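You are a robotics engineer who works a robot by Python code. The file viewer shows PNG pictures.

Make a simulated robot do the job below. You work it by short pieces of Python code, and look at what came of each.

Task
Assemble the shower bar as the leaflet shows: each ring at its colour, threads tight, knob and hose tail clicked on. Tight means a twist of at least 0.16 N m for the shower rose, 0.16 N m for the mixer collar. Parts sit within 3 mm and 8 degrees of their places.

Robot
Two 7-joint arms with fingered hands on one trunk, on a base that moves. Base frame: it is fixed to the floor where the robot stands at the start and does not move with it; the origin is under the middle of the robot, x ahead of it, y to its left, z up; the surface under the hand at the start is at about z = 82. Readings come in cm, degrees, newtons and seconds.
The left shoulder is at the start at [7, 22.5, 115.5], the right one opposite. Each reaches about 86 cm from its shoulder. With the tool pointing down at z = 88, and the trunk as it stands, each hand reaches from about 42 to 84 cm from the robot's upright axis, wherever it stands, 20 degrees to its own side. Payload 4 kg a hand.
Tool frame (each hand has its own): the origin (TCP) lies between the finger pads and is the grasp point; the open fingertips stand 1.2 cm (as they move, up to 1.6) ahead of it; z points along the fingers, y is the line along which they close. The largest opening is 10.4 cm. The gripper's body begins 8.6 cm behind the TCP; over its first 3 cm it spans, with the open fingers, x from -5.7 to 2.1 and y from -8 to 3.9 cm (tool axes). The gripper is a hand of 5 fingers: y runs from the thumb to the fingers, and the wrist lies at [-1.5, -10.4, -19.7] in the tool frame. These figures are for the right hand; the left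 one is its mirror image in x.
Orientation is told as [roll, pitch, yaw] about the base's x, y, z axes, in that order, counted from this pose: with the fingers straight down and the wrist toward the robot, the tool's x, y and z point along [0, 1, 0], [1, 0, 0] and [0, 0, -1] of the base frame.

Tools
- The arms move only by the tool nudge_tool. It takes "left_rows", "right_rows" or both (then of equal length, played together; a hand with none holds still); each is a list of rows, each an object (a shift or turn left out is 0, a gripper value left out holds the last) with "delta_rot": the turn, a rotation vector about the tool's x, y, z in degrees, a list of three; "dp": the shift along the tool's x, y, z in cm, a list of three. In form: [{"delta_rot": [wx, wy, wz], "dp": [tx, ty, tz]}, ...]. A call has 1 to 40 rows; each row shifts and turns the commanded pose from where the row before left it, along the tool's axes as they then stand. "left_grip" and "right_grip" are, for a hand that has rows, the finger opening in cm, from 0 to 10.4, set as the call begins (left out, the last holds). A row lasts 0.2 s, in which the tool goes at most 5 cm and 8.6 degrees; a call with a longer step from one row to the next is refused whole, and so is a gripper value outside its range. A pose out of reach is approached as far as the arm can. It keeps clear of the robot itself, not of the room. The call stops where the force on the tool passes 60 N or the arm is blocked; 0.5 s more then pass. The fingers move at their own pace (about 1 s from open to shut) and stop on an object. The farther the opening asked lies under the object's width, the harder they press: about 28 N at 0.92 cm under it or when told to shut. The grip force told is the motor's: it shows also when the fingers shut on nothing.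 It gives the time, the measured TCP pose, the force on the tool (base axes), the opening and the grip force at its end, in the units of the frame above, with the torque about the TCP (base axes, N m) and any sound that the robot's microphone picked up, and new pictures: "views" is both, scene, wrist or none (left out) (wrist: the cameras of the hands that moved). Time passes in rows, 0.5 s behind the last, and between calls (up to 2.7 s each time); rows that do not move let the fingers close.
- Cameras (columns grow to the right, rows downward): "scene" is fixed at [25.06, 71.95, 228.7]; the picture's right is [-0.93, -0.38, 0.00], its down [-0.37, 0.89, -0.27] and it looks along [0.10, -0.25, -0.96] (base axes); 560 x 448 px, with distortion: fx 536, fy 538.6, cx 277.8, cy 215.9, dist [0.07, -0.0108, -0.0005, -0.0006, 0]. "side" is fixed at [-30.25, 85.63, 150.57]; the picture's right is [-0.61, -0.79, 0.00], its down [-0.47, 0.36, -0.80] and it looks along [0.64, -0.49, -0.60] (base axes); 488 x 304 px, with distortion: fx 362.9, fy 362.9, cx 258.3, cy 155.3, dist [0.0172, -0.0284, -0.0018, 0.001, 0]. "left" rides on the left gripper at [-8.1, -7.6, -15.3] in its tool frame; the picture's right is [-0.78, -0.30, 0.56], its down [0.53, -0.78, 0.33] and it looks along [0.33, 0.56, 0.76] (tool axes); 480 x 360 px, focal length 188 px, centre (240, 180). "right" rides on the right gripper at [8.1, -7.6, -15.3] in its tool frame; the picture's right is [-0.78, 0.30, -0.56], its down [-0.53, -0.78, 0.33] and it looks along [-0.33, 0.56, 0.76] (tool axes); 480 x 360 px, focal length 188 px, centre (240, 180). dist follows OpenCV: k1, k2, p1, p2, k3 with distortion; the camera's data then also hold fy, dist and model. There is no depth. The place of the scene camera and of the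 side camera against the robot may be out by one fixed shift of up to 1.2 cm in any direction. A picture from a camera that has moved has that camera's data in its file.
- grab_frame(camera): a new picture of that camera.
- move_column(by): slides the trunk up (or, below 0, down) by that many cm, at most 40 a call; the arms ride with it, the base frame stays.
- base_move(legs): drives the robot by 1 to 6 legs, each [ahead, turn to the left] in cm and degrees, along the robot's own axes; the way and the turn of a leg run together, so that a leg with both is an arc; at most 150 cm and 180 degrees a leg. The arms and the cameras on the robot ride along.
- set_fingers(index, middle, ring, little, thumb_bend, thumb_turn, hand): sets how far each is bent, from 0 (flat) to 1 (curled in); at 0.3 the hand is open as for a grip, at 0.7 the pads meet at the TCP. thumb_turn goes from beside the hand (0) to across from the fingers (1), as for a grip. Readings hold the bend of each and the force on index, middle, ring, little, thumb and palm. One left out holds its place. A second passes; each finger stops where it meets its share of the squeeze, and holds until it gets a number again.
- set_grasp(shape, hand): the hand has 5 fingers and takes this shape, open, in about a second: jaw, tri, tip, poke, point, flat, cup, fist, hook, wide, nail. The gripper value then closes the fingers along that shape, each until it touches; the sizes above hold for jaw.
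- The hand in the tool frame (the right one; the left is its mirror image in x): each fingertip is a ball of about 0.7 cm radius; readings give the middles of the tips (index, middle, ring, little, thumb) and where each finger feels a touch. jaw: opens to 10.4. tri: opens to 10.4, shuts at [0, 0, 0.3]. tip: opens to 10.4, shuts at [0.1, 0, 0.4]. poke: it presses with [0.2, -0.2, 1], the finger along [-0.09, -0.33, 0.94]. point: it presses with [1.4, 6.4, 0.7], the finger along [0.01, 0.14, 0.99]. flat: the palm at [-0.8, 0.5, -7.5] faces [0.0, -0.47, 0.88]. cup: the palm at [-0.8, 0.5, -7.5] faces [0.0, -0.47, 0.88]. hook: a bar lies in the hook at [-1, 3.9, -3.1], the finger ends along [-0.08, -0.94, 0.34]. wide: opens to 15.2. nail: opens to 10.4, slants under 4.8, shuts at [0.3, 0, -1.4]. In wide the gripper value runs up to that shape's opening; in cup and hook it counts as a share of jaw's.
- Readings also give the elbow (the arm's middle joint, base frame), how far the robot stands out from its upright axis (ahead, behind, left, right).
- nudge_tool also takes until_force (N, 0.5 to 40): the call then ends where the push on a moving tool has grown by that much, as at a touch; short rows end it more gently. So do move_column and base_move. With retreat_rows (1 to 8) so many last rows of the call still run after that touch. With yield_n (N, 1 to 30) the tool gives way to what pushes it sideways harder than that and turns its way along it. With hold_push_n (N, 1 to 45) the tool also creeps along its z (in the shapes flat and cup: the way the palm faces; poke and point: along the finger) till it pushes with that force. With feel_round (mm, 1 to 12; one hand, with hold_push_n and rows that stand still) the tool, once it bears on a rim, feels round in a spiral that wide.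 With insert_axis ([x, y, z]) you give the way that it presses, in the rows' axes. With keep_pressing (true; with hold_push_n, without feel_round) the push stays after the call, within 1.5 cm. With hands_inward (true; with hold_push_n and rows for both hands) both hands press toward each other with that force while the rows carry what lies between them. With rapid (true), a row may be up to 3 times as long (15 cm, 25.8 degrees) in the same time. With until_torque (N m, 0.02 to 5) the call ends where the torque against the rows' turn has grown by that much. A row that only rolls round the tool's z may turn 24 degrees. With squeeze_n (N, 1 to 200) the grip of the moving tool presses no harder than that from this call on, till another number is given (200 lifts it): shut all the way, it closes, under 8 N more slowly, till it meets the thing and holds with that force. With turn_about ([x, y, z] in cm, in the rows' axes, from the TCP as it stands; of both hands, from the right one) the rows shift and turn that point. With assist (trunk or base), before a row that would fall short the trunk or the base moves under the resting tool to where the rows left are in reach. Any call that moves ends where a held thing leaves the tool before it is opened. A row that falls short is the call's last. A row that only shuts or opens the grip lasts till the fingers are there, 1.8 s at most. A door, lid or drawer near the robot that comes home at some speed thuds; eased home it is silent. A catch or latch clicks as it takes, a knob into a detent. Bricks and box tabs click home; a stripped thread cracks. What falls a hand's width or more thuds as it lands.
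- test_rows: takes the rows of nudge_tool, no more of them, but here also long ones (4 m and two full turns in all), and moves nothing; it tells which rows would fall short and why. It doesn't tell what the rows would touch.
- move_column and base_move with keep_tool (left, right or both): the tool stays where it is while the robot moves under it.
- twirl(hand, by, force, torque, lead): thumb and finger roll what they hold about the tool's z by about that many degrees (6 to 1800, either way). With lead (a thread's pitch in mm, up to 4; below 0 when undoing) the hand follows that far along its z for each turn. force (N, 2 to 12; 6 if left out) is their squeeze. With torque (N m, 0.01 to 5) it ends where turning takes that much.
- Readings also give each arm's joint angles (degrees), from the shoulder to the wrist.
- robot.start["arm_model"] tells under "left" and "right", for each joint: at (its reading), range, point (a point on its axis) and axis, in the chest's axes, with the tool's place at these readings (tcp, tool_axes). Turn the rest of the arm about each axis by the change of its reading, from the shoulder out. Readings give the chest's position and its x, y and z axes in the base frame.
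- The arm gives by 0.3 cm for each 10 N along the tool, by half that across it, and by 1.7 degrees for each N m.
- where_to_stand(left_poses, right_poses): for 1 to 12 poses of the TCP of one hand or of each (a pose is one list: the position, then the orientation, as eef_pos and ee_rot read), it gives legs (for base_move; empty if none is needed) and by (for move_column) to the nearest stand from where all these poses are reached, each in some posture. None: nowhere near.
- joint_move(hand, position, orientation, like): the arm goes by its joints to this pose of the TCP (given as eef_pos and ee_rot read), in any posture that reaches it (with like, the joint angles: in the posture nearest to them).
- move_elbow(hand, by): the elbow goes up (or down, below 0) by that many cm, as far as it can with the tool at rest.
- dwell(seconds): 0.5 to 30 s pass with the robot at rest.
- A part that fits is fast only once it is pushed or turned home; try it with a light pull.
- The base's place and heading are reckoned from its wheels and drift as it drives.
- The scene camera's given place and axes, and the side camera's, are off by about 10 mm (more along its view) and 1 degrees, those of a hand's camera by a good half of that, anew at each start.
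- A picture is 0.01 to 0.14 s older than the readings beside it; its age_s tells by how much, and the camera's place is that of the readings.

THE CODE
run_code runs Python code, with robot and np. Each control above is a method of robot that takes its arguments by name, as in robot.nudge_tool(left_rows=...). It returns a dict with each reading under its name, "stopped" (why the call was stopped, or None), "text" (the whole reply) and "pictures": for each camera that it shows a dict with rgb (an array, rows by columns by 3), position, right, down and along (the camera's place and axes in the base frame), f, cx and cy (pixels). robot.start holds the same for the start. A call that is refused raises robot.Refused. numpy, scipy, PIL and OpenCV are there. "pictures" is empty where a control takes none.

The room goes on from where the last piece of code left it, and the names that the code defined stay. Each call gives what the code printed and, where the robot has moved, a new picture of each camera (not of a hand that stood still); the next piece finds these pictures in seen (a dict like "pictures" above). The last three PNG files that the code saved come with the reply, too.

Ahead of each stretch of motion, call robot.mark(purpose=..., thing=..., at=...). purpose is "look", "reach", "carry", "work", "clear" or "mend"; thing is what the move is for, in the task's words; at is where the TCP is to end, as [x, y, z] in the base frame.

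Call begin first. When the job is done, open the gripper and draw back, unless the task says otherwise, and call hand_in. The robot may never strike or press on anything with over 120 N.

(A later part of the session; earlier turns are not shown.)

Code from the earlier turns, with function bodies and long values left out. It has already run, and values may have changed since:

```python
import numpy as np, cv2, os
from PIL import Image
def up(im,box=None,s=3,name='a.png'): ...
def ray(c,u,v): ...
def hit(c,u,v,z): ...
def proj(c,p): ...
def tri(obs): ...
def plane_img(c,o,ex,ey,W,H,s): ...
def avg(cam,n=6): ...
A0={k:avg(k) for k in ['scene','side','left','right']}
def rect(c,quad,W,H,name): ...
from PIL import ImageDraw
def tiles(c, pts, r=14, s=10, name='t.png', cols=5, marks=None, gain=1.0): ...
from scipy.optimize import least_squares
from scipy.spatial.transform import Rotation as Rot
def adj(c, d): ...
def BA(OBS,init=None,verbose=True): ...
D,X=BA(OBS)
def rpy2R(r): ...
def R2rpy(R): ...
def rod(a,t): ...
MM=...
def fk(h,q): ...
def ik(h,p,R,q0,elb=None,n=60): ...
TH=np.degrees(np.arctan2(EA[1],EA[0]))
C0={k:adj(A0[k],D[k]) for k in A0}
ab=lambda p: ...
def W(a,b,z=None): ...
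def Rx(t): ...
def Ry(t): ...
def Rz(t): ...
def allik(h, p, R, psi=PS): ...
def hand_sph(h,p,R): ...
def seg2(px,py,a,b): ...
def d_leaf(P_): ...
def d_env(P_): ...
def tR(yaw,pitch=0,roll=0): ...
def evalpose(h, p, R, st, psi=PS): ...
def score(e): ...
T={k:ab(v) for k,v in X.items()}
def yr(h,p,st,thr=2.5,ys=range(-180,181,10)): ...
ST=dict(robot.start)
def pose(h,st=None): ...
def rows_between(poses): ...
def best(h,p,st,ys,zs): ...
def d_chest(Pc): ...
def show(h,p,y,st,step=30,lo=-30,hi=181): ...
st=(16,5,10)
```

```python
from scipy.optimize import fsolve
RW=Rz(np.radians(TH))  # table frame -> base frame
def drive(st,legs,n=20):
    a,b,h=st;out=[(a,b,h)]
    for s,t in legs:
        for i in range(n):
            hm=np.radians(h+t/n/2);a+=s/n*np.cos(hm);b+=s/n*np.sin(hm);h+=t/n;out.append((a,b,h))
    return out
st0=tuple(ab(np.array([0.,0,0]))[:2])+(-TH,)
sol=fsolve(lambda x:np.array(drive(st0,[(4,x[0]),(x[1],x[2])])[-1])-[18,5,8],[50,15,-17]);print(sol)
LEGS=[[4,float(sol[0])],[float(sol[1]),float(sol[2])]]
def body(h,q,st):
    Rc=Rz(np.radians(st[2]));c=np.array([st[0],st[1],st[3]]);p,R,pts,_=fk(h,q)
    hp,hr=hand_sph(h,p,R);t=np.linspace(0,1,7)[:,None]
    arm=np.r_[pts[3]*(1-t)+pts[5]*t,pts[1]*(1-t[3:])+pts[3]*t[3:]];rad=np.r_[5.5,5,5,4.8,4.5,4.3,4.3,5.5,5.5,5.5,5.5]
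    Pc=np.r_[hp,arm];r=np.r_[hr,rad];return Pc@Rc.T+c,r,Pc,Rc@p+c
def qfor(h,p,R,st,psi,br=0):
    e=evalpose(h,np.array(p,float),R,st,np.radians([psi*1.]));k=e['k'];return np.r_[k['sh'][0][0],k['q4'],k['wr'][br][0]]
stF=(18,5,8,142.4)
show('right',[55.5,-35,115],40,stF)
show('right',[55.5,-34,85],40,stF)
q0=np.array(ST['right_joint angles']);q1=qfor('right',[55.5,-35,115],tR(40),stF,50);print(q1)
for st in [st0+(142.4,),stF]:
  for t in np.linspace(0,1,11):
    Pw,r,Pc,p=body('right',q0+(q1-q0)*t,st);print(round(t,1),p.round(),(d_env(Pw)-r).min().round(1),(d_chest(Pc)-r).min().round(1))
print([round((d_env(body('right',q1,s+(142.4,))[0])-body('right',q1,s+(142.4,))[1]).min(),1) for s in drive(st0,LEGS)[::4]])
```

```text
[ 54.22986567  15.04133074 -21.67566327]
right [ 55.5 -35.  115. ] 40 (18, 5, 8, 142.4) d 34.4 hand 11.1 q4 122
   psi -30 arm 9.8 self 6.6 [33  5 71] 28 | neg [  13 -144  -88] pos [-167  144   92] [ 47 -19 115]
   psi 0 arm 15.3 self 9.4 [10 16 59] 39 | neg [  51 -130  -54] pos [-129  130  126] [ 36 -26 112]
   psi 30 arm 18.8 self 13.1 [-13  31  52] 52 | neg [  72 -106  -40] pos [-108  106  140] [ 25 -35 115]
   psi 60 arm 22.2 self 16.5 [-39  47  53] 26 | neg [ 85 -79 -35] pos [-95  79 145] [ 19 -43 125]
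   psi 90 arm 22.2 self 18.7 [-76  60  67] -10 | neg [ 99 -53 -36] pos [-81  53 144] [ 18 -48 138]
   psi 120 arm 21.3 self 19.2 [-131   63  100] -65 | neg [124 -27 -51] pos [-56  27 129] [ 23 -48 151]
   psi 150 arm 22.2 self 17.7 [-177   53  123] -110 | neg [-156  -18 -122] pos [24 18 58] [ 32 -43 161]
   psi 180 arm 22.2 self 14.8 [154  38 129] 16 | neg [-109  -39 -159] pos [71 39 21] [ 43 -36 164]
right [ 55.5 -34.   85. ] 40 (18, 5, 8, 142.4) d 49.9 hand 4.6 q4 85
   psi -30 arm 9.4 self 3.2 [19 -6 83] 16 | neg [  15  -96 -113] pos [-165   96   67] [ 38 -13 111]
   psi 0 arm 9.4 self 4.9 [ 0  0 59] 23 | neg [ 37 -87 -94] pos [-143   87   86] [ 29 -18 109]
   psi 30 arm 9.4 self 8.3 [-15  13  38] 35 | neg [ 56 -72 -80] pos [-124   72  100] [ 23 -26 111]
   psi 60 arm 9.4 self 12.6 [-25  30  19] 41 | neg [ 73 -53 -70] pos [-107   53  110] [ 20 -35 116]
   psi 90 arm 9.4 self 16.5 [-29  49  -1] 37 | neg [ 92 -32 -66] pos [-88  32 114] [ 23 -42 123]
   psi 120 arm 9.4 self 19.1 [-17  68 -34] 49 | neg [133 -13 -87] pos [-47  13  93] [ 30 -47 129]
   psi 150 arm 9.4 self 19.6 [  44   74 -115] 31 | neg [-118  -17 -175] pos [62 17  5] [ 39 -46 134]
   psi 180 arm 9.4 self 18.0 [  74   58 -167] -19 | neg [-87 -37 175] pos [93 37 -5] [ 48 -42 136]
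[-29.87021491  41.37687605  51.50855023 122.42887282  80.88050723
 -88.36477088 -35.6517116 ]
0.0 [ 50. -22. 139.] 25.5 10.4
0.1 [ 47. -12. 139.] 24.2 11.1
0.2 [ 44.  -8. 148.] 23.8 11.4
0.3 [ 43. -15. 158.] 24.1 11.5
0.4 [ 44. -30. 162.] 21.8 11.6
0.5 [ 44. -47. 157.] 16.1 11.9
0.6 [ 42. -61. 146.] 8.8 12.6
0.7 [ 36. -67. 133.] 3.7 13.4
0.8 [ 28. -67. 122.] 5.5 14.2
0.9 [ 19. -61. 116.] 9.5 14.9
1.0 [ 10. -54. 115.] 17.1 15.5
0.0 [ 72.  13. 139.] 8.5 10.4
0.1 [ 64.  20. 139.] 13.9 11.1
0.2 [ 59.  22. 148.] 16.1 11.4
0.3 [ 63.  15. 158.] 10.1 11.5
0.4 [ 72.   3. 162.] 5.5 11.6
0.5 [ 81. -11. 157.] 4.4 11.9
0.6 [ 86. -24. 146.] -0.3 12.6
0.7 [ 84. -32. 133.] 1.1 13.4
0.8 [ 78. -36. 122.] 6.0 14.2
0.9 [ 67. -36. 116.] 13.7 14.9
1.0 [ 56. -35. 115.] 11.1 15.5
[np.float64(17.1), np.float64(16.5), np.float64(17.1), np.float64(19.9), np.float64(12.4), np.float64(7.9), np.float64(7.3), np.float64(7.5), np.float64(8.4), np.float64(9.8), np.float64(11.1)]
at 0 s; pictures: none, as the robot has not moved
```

```python
def dev(h,q0,q1,st):
    ps=[];m=99;ms=99
    for t in np.linspace(0,1,13):
        Pw,r,Pc,p=body(h,q0+(q1-q0)*t,st);ps.append(p);m=min(m,(d_env(Pw)-r).min());ms=min(ms,(d_chest(Pc)-r).min())
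    ps=np.array(ps);d=ps[-1]-ps[0];t=np.clip((ps-ps[0])@d/(d@d),0,1)
    return np.linalg.norm(ps-ps[0]-t[:,None]*d,axis=1).max(),m,ms,ps[:,2].min()
out=[]
for p in [(42,-30,104),(46,-36,104),(40,-20,104),(44,-28,110),(50,-38,104)]:
  for y in (10,30,50,70):
    for psi in (20,40,60,80,100):
        q1=qfor('right',p,tR(y),stF,psi);mg=np.minimum(q1-MM['right']['rng'][:,0],MM['right']['rng'][:,1]-q1).min()
        if mg<8: continue
        out.append((np.round(dev('right',q0,q1,st0+(142.4,)),1).tolist(),p,y,psi,q1.round().tolist()))
out.sort()
for o in out[:14]: print(o)
show('right',[35.2,31.2,96],100,stF[:3]+(144,),lo=-30,hi=91)
show('right',[35.2,2,92],90,stF[:3]+(144,),lo=-30,hi=91)
show('right',[35.2,-8,92],70,stF[:3]+(144,),lo=-30,hi=121)
```

```text
([25.8, 8.8, 9.5, 104.0], (50, -38, 104), 10, 60, [-45.0, 24.0, 48.0, 124.0, 61.0, -64.0, -24.0])
([25.8, 11.2, 8.3, 104.0], (46, -36, 104), 10, 60, [-49.0, 15.0, 51.0, 130.0, 61.0, -65.0, -29.0])
([26.4, 14.7, 7.0, 103.9], (42, -30, 104), 30, 60, [-51.0, 8.0, 50.0, 135.0, 69.0, -74.0, -50.0])
([27.4, 6.2, 10.4, 102.2], (50, -38, 104), 50, 80, [-55.0, 45.0, 45.0, 111.0, 94.0, -64.0, -64.0])
([28.3, 9.0, 9.0, 103.5], (46, -36, 104), 30, 60, [-47.0, 20.0, 52.0, 124.0, 74.0, -73.0, -49.0])
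([28.3, 12.5, 8.3, 102.9], (42, -30, 104), 50, 60, [-49.0, 15.0, 50.0, 130.0, 77.0, -82.0, -65.0])
([28.4, 6.4, 10.1, 103.8], (50, -38, 104), 30, 60, [-43.0, 28.0, 49.0, 118.0, 75.0, -71.0, -46.0])
([29.2, 11.5, 10.3, 108.9], (44, -28, 110), 70, 60, [-46.0, 30.0, 50.0, 134.0, 88.0, -91.0, -64.0])
([29.4, 6.8, 10.4, 101.2], (46, -36, 104), 70, 80, [-56.0, 44.0, 46.0, 113.0, 97.0, -75.0, -81.0])
([29.7, 3.8, 10.4, 101.3], (50, -38, 104), 70, 80, [-51.0, 51.0, 42.0, 105.0, 100.0, -74.0, -82.0])
([29.8, 11.0, 9.4, 102.2], (42, -30, 104), 70, 60, [-46.0, 23.0, 47.0, 126.0, 82.0, -91.0, -78.0])
([30.4, 6.8, 9.9, 102.4], (46, -36, 104), 50, 60, [-44.0, 26.0, 51.0, 118.0, 82.0, -82.0, -66.0])
([30.6, 4.4, 10.4, 102.6], (50, -38, 104), 50, 60, [-40.0, 34.0, 48.0, 111.0, 83.0, -81.0, -65.0])
([30.7, 5.9, 8.1, 104.0], (50, -38, 104), 10, 40, [-31.0, 13.0, 54.0, 124.0, 56.0, -79.0, -34.0])
right [35.2 31.2 96. ] 100 (18, 5, 8, 144) d 48.1 hand 21.0 q4 90
   psi -30 arm 17.7 self -2.6 [-14 -21 -49] 2 | neg [  4 -71 -50] pos [-176   71  130] [ 20  -4 114]
   psi 0 arm 15.5 self 0.3 [  4 -10 -66] 13 | neg [ 16 -67 -27] pos [-164   67  153] [ 30  -8 112]
   psi 30 arm 15.4 self 1.6 [ 24  -5 -86] 18 | neg [ 27 -59  -5] pos [-153   59  175] [ 41 -10 114]
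   psi 60 arm 11.9 self 2.3 [  45   -7 -106] 16 | neg [ 34 -48  19] pos [-146   48 -161] [ 50  -7 121]
   psi 90 arm 17.0 self 2.5 [  64  -15 -124] 7 | neg [ 34 -36  46] pos [-146   36 -134] [ 54  -2 129]
right [35.2  2.  92. ] 90 (18, 5, 8, 144) d 34.4 hand 12.8 q4 122
   psi -30 arm 16.4 self 2.6 [-42  -3 -11] 19 | neg [ 27 -74 -83] pos [-153   74   97] [  7 -17 118]
   psi 0 arm 16.4 self 9.3 [-33  21 -28] 32 | neg [ 31 -61 -57] pos [-149   61  123] [ 14 -29 117]
   psi 30 arm 16.4 self 11.4 [-14  40 -54] 52 | neg [ 26 -48 -28] pos [-154   48  152] [ 26 -37 118]
   psi 60 arm 16.4 self 11.4 [ 20  47 -94] 52 | neg [ 12 -38  10] pos [-168   38 -170] [ 39 -38 121]
   psi 90 arm 13.9 self 11.1 [  52   37 -132] 15 | neg [-10 -38  54] pos [ 170   38 -126] [ 51 -32 126]
right [35.2 -8.  92. ] 70 (18, 5, 8, 144) d 32.7 hand 10.5 q4 126
   psi -30 arm 16.4 self -5.5 [-30 -44  44] -21 | neg [  27  -94 -123] pos [-153   94   57] [ 14   4 122]
   psi 0 arm 16.4 self -2.9 [-46 -22  20] 0 | neg [  38  -79 -100] pos [-142   79   80] [  6  -7 121]
   psi 30 arm 16.4 self 4.9 [-52   3   4] 14 | neg [ 43 -61 -78] pos [-137   61  102] [  4 -22 122]
   psi 60 arm 16.4 self 11.8 [-50  29 -12] 16 | neg [ 39 -43 -52] pos [-141   43  128] [  9 -35 124]
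   psi 90 arm 16.4 self 15.1 [-36  52 -37] 30 | neg [ 17 -30 -11] pos [-163   30  169] [ 21 -43 126]
   psi 120 arm 16.4 self 15.1 [ 10  64 -92] 55 | neg [-20 -30  46] pos [ 160   30 -134] [ 35 -45 128]
at 0 s; pictures: none, as the robot has not moved
```

```python
LOG=[];PICS=[]
def upd(r,tag=''):
    global ST
    for k,v in r.items():
        if k not in('pictures',): ST[k]=v
    LOG.append((tag,{k:v for k,v in r.items() if k!='pictures'}));return r
def conv(p,R,stA,stB):
    # pose in table frame for stand A -> the same chest-relative pose at stand B
    Ra,Rb=Rz(np.radians(stA[2])),Rz(np.radians(stB[2]));ca=np.array([stA[0],stA[1],stA[3]]);cb=np.array([stB[0],stB[1],stB[3]])
    return Rb@Ra.T@(np.array(p,float)-ca)+cb,Rb@Ra.T@R
pr,Rr=conv([46,-35,104],tR(30),stF,st0+(142.4,));q1=qfor('right',[46,-35,104],tR(30),stF,60)
prb=RW@pr;print(prb,R2rpy(RW@Rr),q1)
robot.mark(purpose='reach',thing='valve',at=[float(x) for x in prb])
r=upd(robot.move_column(by=27),'col');print(r['text'])
try:
    r=upd(robot.joint_move(hand='right',position=[float(x) for x in prb],orientation=[float(x) for x in R2rpy(RW@Rr)],like=[float(x) for x in q1]),'jm');print(r['text'])
except robot.Refused as e: print('REF',e)
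```

```text
[ 22.16058189 -43.50756958 104.        ] [ 0.  0. 22.] [-47.07687605  19.46666495  50.9947653  125.64766134  72.92205676
 -72.52793863 -48.1733075 ]
time: 4.0
left_eef_pos: [42.31, 45.98, 139.01]
left_ee_rot: [0.0, 0.0, 0.0]
left_ft_force: [-0.5, 0.4, -1.0]
left_torque: [0.0, -0.01, -0.01]
left_finger_gap: 10.36
left_grasp_force: 0.1
left_shape: jaw
left_bend: [0.3, 0.3, 0.3, 0.3, 0.3, 0.97]
left_finger forces: [0.1, 0.1, 0.0, 0.1, 0.0, 0.1]
left_fingertips: [[-0.64, 5.76, 0.35], [1.05, 5.88, 0.38], [2.83, 5.98, 0.05], [4.33, 5.75, -1.9], [-0.04, -5.94, 0.2]]
left_joint angles: [16.4, 78.6, 25.0, 112.9, 81.8, -97.8, 17.9]
left_elbow: [10.33, 55.16, 137.7]
right_eef_pos: [54.66, 0.31, 138.79]
right_ee_rot: [0.0, 0.1, 0.0]
right_ft_force: [0.3, 0.4, -0.8]
right_torque: [0.02, 0.0, 0.0]
right_finger_gap: 10.38
right_grasp_force: 0.0
right_shape: jaw
right_bend: [0.3, 0.3, 0.3, 0.3, 0.3, 0.97]
right_finger forces: [0.1, 0.0, 0.0, 0.0, 0.0, 0.0]
right_fingertips: [[0.55, 5.79, 0.3], [-1.14, 5.97, 0.42], [-2.84, 5.83, -0.01], [-4.31, 5.71, -1.88], [0.01, -5.85, 0.16]]
right_joint angles: [98.5, 16.3, -72.0, 96.4, -116.6, 101.2, -106.9]
right_elbow: [38.9, -29.98, 147.72]
trunk travel left (down, up): [-92.0, 2.0]
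robot x, y, heading: [0.36, -0.06, -0.1]
stands out: [62.2, 27.0, 61.8, 36.6]
chest position: [0.11, -0.03, 142.47]
chest axes: [[1.0, 0.0, -0.0002], [0.0, 1.0, -0.0002], [0.0002, 0.0002, 1.0]]
time: 10.5
left_eef_pos: [42.29, 45.97, 139.04]
left_ee_rot: [0.0, 0.0, 0.0]
left_ft_force: [0.3, 0.2, -0.5]
left_torque: [0.01, 0.01, -0.03]
left_finger_gap: 10.36
left_grasp_force: 0.0
left_shape: jaw
left_bend: [0.3, 0.3, 0.3, 0.3, 0.3, 0.97]
left_finger forces: [0.1, 0.1, 0.0, 0.0, 0.0, 0.0]
left_fingertips: [[-0.64, 5.76, 0.35], [1.05, 5.88, 0.38], [2.83, 5.98, 0.05], [4.33, 5.75, -1.9], [-0.04, -5.94, 0.2]]
left_joint angles: [16.7, 79.0, 24.7, 112.7, 82.0, -97.7, 18.0]
left_elbow: [10.4, 55.15, 137.8]
right_eef_pos: [22.1, -43.59, 103.94]
right_ee_rot: [0.0, 0.0, 22.1]
right_ft_force: [0.4, -0.1, 0.5]
right_torque: [-0.01, 0.01, 0.01]
right_finger_gap: 10.36
right_grasp_force: 0.2
right_shape: jaw
right_bend: [0.3, 0.3, 0.3, 0.3, 0.3, 0.97]
right_finger forces: [0.0, 0.0, 0.0, 0.0, 0.0, 0.0]
right_fingertips: [[0.55, 5.79, 0.3], [-1.14, 5.97, 0.42], [-2.83, 5.95, 0.08], [-4.31, 5.71, -1.88], [0.01, -5.85, 0.16]]
right_joint angles: [-48.3, 20.4, 50.5, 125.4, 73.6, -71.0, -48.0]
right_elbow: [-14.92, -35.49, 121.41]
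trunk travel left (down, up): [-92.0, 2.0]
robot x, y, heading: [0.36, -0.06, -0.1]
stands out: [49.9, 27.0, 61.8, 54.6]
chest position: [-0.02, 0.13, 142.5]
chest axes: [[1.0, 0.0, 0.0001], [0.0, 1.0, 0.0], [-0.0001, 0.0, 1.0]]
at 10 s; pictures: scene, right, left, side
```

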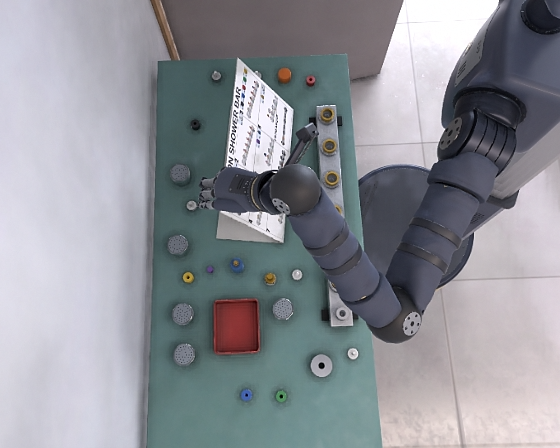

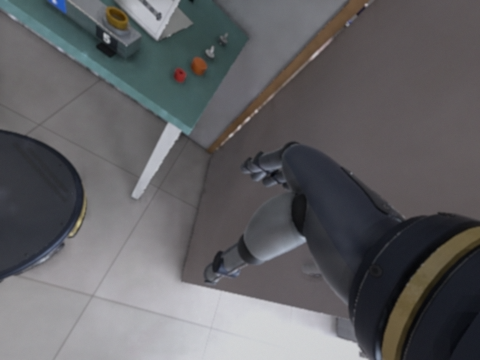

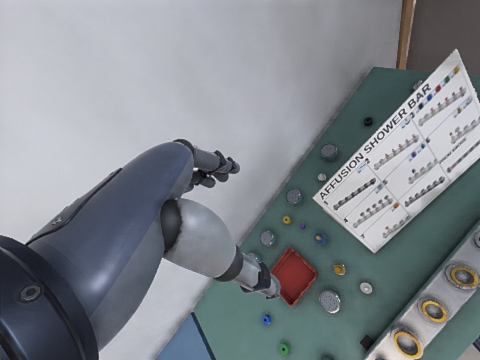

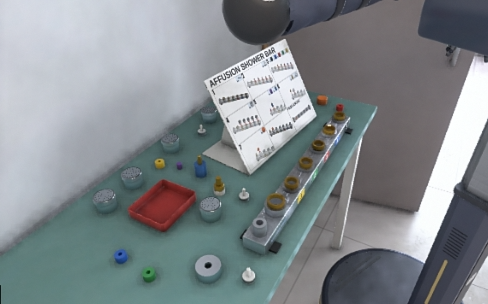

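```python
A1={k:avg(k,4) for k in ['scene','side','left','right']}
up(A1['side']['rgb'],(190,30,390,270),6,'t1.png')
up(A1['right']['rgb'],(20,0,280,140),5,'t2.png')
robot.mark(purpose='reach',thing='valve',at=[float(x) for x in RW@np.array([46,-35,104])])
r=upd(robot.base_move(legs=LEGS),'base');print(LEGS);print(r['text'])
```

```text
[[4, 54.229865666304825], [15.041330738565149, -21.675663265210993]]
time: 15.1
left_eef_pos: [24.25, 74.15, 139.07]
left_ee_rot: [0.0, 0.0, 33.5]
left_ft_force: [-0.2, 0.3, 0.4]
left_torque: [0.02, 0.03, 0.0]
left_finger_gap: 10.37
left_grasp_force: 0.1
left_shape: jaw
left_bend: [0.3, 0.3, 0.3, 0.3, 0.3, 0.97]
left_finger forces: [0.0, 0.0, 0.1, 0.0, 0.0, 0.0]
left_fingertips: [[-0.64, 5.76, 0.35], [1.05, 5.88, 0.38], [2.83, 5.98, 0.05], [4.33, 5.75, -1.9], [-0.04, -5.94, 0.2]]
left_joint angles: [16.7, 79.0, 24.6, 112.7, 82.0, -97.6, 18.0]
left_elbow: [-7.34, 63.84, 137.83]
right_eef_pos: [56.8, -11.59, 103.93]
right_ee_rot: [-0.1, 0.1, 55.6]
right_ft_force: [0.0, 0.1, 0.7]
right_torque: [0.02, -0.04, -0.03]
right_finger_gap: 10.36
right_grasp_force: 0.0
right_shape: jaw
right_bend: [0.3, 0.3, 0.3, 0.3, 0.3, 0.97]
right_finger forces: [0.0, 0.0, 0.0, 0.0, 0.0, 0.1]
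right_fingertips: [[0.55, 5.79, 0.3], [-1.14, 5.97, 0.42], [-2.83, 5.95, 0.08], [-4.31, 5.71, -1.88], [0.01, -5.85, 0.16]]
right_joint angles: [-48.4, 20.5, 50.5, 125.5, 73.6, -71.0, -47.9]
right_elbow: [21.46, -25.26, 121.56]
trunk travel left (down, up): [-92.0, 2.0]
robot x, y, heading: [14.21, 12.59, 33.4]
stands out: [49.9, 27.0, 61.8, 54.6]
chest position: [14.31, 12.51, 142.54]
chest axes: [[0.8337, 0.5522, -0.0003], [-0.5522, 0.8337, -0.0001], [0.0002, 0.0003, 1.0]]
at 15 s; pictures: scene, right, left, side, t1.png, t2.png
```

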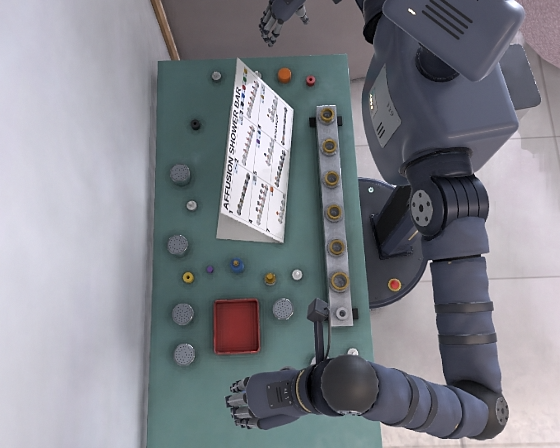

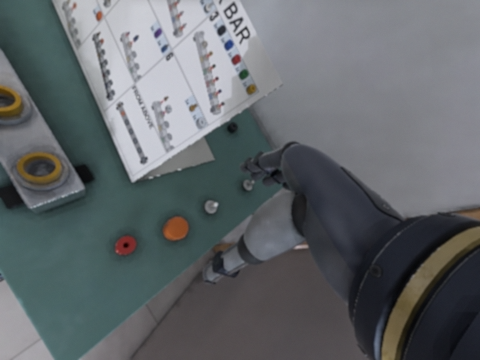

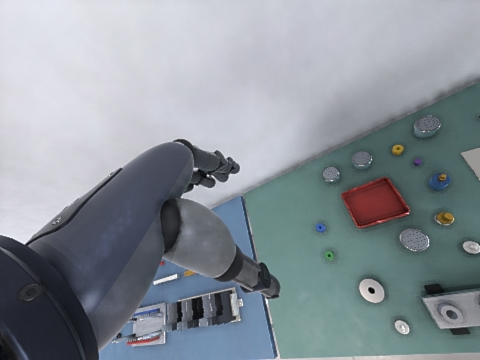

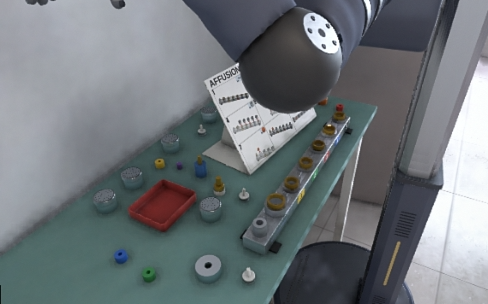

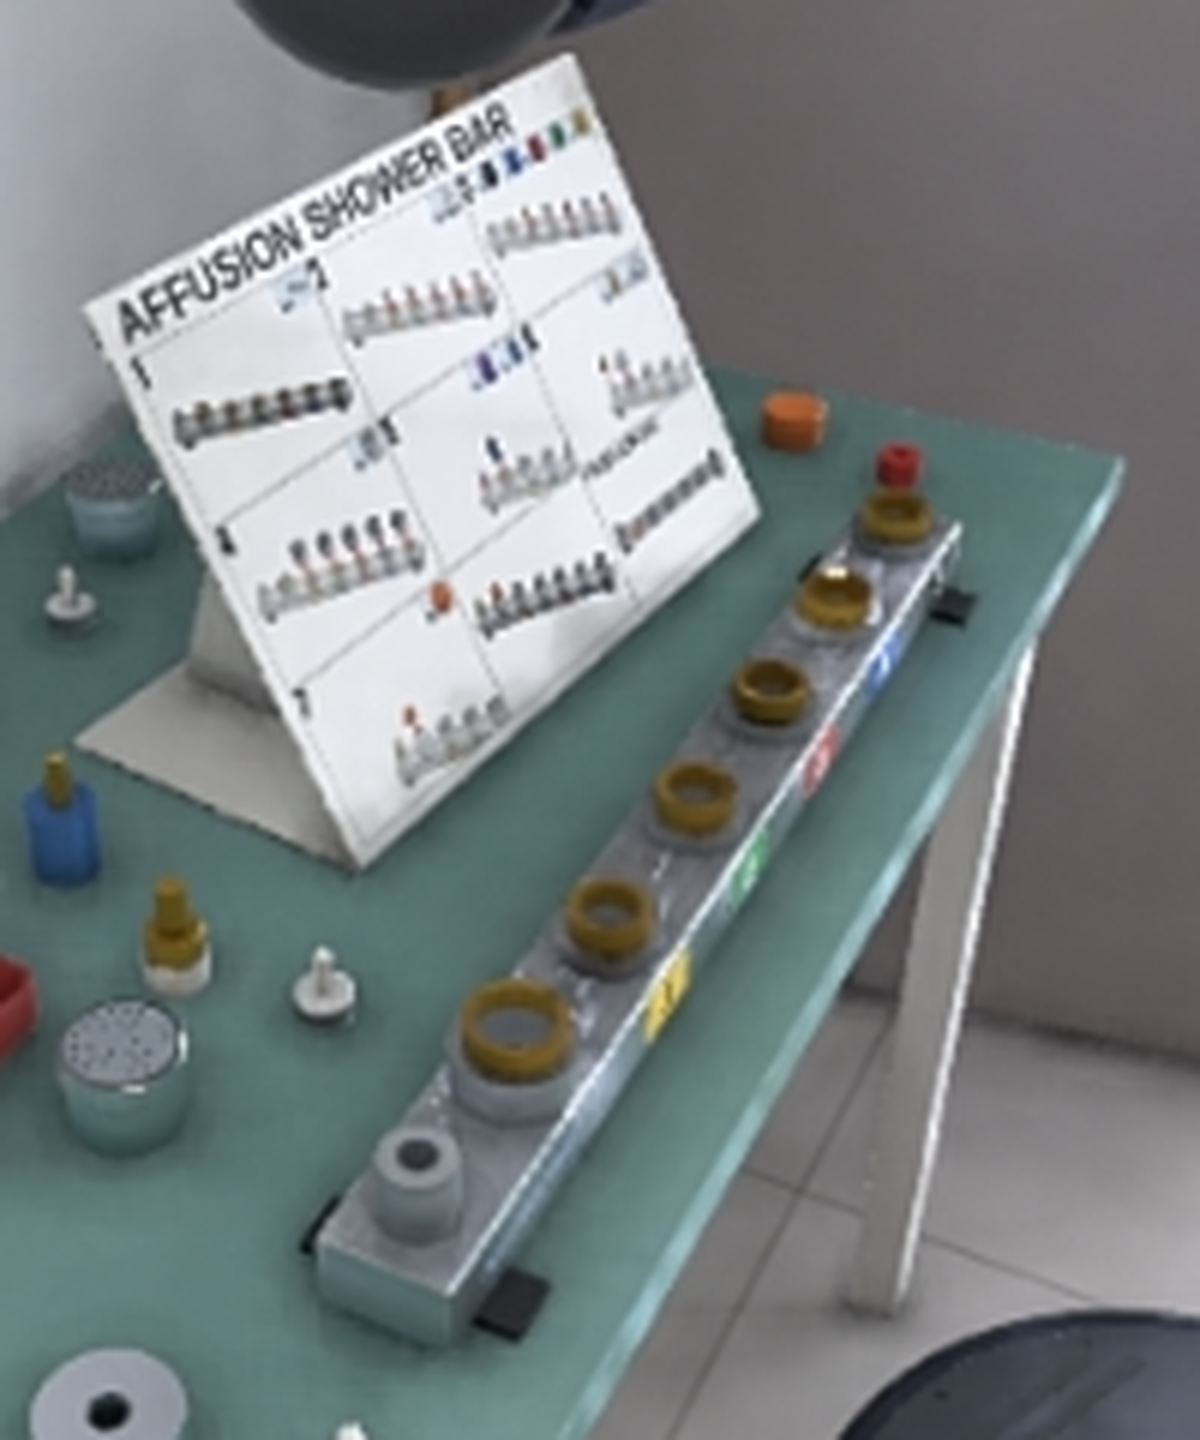

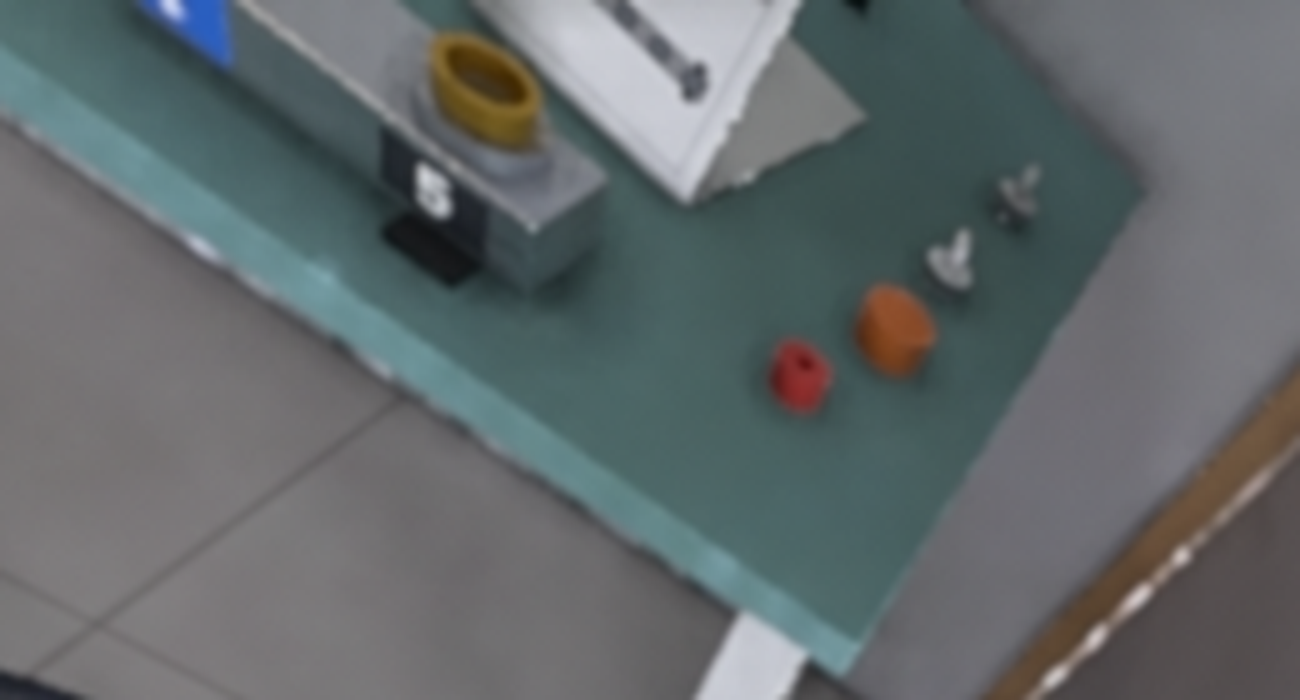

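```python
from scipy.ndimage import map_coordinates, gaussian_filter
def toT(c):
    e=dict(c)
    for k in('position','right','down','along'): e[k]=RW.T@np.array(c[k],float)
    return e
A2={k:avg(k,4) for k in ['scene','side','left','right']}
PIC={}  # id -> dict(cam,c,pre)
def addpic(pid,cam,c,pre=False): PIC[pid]=dict(cam=cam,c=toT(c),pre=pre);return pid
addpic('scene','scene',A2['scene']);addpic('side','side',A1['side'])
addpic('L0','left',A0['left'],True);addpic('R0','right',A0['right'],True);addpic('L1','left',A1['left'],True);addpic('R1','right',A1['right'],True);addpic('L2','left',A2['left']);addpic('R2','right',A2['right'])
CAL=dict(D={k:np.array(v) for k,v in D.items()},pre=np.zeros(3),E={})
def camof(pid,cal=None):
    cal=cal or CAL;p=PIC[pid];c=adj(p['c'],cal['D'][p['cam']])
    if pid in cal['E']:
        e=cal['E'][pid];Rr=Rot.from_rotvec(np.radians(e[3:])).as_matrix();c['position']=c['position']+e[:3]
        for k in('right','down','along'): c[k]=Rr@c[k]
    if p['pre']:
        Rr=Rz(np.radians(cal['pre'][2]));c['position']=Rr@c['position']+np.r_[cal['pre'][:2],0]
        for k in('right','down','along'): c[k]=Rr@c[k]
    return c
def circ(p,r,n=48,ax=None):
    t=np.arange(n)*2*np.pi/n;P_=np.stack([np.cos(t),np.sin(t),0*t],1)
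    if ax is not None: P_=P_@ax.T
    return np.array(p)+r*P_
def backp(c,uv,z):
    uv=np.atleast_2d(uv).astype(float);fy=c.get('fy',c['f'])
    if c.get('dist') is not None:
        K=np.array([[c['f'],0,c['cx']],[0,fy,c['cy']],[0,0,1.]]);xy=cv2.undistortPoints(uv[:,None,:],K,np.array(c['dist'],float))[:,0]
    else: xy=(uv-[c['cx'],c['cy']])/[c['f'],fy]
    d=xy[:,:1]*c['right']+xy[:,1:]*c['down']+c['along'];return c['position']+d*((z-c['position'][2])/d[:,2:])
def chan(c,mode):
    im=c['rgb'].astype(float)
    if mode=='rgb': return im
    R_,G_,B_=im[...,0],im[...,1],im[...,2]
    return {'lum':(R_+G_+B_)/3,'R':R_,'G':G_,'B':B_,'yel':R_-B_,'red':R_-G_,'dark':-(R_+G_+B_)/3}[mode][...,None]
def samp(im,uv): return np.stack([map_coordinates(im[...,k],[uv[...,1],uv[...,0]],order=3,mode='nearest') for k in range(im.shape[2])],-1)
def fitcirc(c,p,r,mode='R',pol=1,search=3,freer=True,n=48,w=1.5,keep=None):
    # pol=+1: inside brighter in channel; 0: any edge
    p=np.array(p,float);uv0=proj(c,p);H_,W_=c['rgb'].shape[:2]
    rp=np.abs(proj(c,circ(p,r,16))-uv0).max()+search+8
    x0,y0=max(0,int(uv0[0]-rp)),max(0,int(uv0[1]-rp));x1,y1=min(W_,int(uv0[0]+rp)+1),min(H_,int(uv0[1]+rp)+1)
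    if x1-x0<6 or y1-y0<6: return None
    im=chan(dict(rgb=c['rgb'][y0:y1,x0:x1]),mode);off=np.array([x0,y0])
    def geo(p,r):
        uv=proj(c,circ(p,r,n));t=np.roll(uv,-1,0)-np.roll(uv,1,0);nr=np.stack([t[:,1],-t[:,0]],1);nr/=np.linalg.norm(nr,axis=1)[:,None]
        nr*=np.sign(((uv-uv.mean(0))*nr).sum(1))[:,None];return uv,nr
    def grad(uv,nr):
        g=samp(im,uv-0.6*nr-off)-samp(im,uv+0.6*nr-off);return np.linalg.norm(g,axis=-1) if pol==0 else pol*g[...,0]
    uv,nr=geo(p,r)
    if search>0:
        gs=np.arange(-search,search+.01,0.5);dd=np.stack(np.meshgrid(gs,gs),-1).reshape(-1,2)
        g=grad(uv[None]+dd[:,None],nr[None]);sc_=(np.sign(g)*np.sqrt(np.abs(g))).sum(1);p=backp(c,uv0+dd[sc_.argmax()],p[2])[0]
    for it in range(3):
        uv,nr=geo(p,r);ss=np.arange(-w,w+.01,0.1);g=grad(uv[:,None]+ss[None,:,None]*nr[:,None],nr[:,None]);j=g.argmax(1);gm=g.max(1)
        ok=(j>0)&(j<len(ss)-1)&(gm>max(3,0.15*np.percentile(gm,75)))&(uv[:,0]>1)&(uv[:,0]<W_-2)&(uv[:,1]>1)&(uv[:,1]<H_-2)
        if keep is not None: ok&=keep(uv,nr)
        if ok.sum()<10: return None
        e=uv+ss[j][:,None]*nr
        def f(x):
            u2=proj(c,circ([x[0],x[1],p[2]],x[2] if freer else r,n));return np.r_[((e-u2)*nr).sum(1)[ok],(x[2]-r)*0.01]
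        s=least_squares(f,[p[0],p[1],r],loss='cauchy',f_scale=0.25);p=np.r_[s.x[:2],p[2]];r=s.x[2] if freer else r
    res=f(s.x)[:-1]
    return dict(p=p,r=r,uv=proj(c,p),e=e[ok],rms=float(np.median(np.abs(res))*1.5),n=int((np.abs(res)<0.5).sum()),el=proj(c,circ(p,r,n)))
CLS={'ring':(1.4,'rgb',0),'valve':(1.33,'R',1),'sock':(1.85,'yel',1),'rose':(2.5,'R',1),'collar':(3.0,'R',1),'knob':(1.9,'R',1),'mixo':(2.35,'yel',1),'inh':(0.75,'dark',1),'pur':(0.75,'R',1)}
M={k:v.copy() for k,v in T.items()}
for i in range(1,6): M[f'd{i}']=np.r_[T[f'V{i}'][:2],83.4]
KIND={**{k:'ring' for k in['yel','blue','green','red','black']},**{f'd{i}':'valve' for i in range(1,6)},**{f's{i}':'sock' for i in range(1,6)},**{f'R{i}':'rose' for i in range(1,6)},'collar':'collar','knob':'knob','mix':'mixo','inlet':'inh','pur':'pur'}
M['mix']=np.array([35.2,32,88.6]);M['inlet']=np.array([35.2,41,88.2])
def overlay(pid,names,name='t1.png',s=3,box=None,gain=1):
    c=camof(pid);im=Image.fromarray(np.clip(c['rgb']*float(gain),0,255).astype(np.uint8));box=box or (0,0,im.width,im.height);im=im.crop(box);im=im.resize((im.width*s,im.height*s),Image.BICUBIC);d=ImageDraw.Draw(im)
    for k in names:
        if (M[k]-c['position'])@c['along']<1: continue
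        uv=(proj(c,circ(M[k],CLS[KIND[k]][0] if k in KIND else 0.2,24))-box[:2]+0.5)*s
        for x,y in uv: d.point([x,y],fill='cyan');d.point([x+1,y],fill='cyan')
        d.text(tuple(uv.max(0)),k,fill='white')
    im.save(name)
overlay('R2',KIND,'t1.png',4,(0,0,300,300));overlay('L2',KIND,'t2.png',6,(290,100,480,360));overlay('L1',KIND,'t3.png',5,(240,100,480,360))
```

```text
at 15 s; pictures: t1.png, t2.png, t3.png
```

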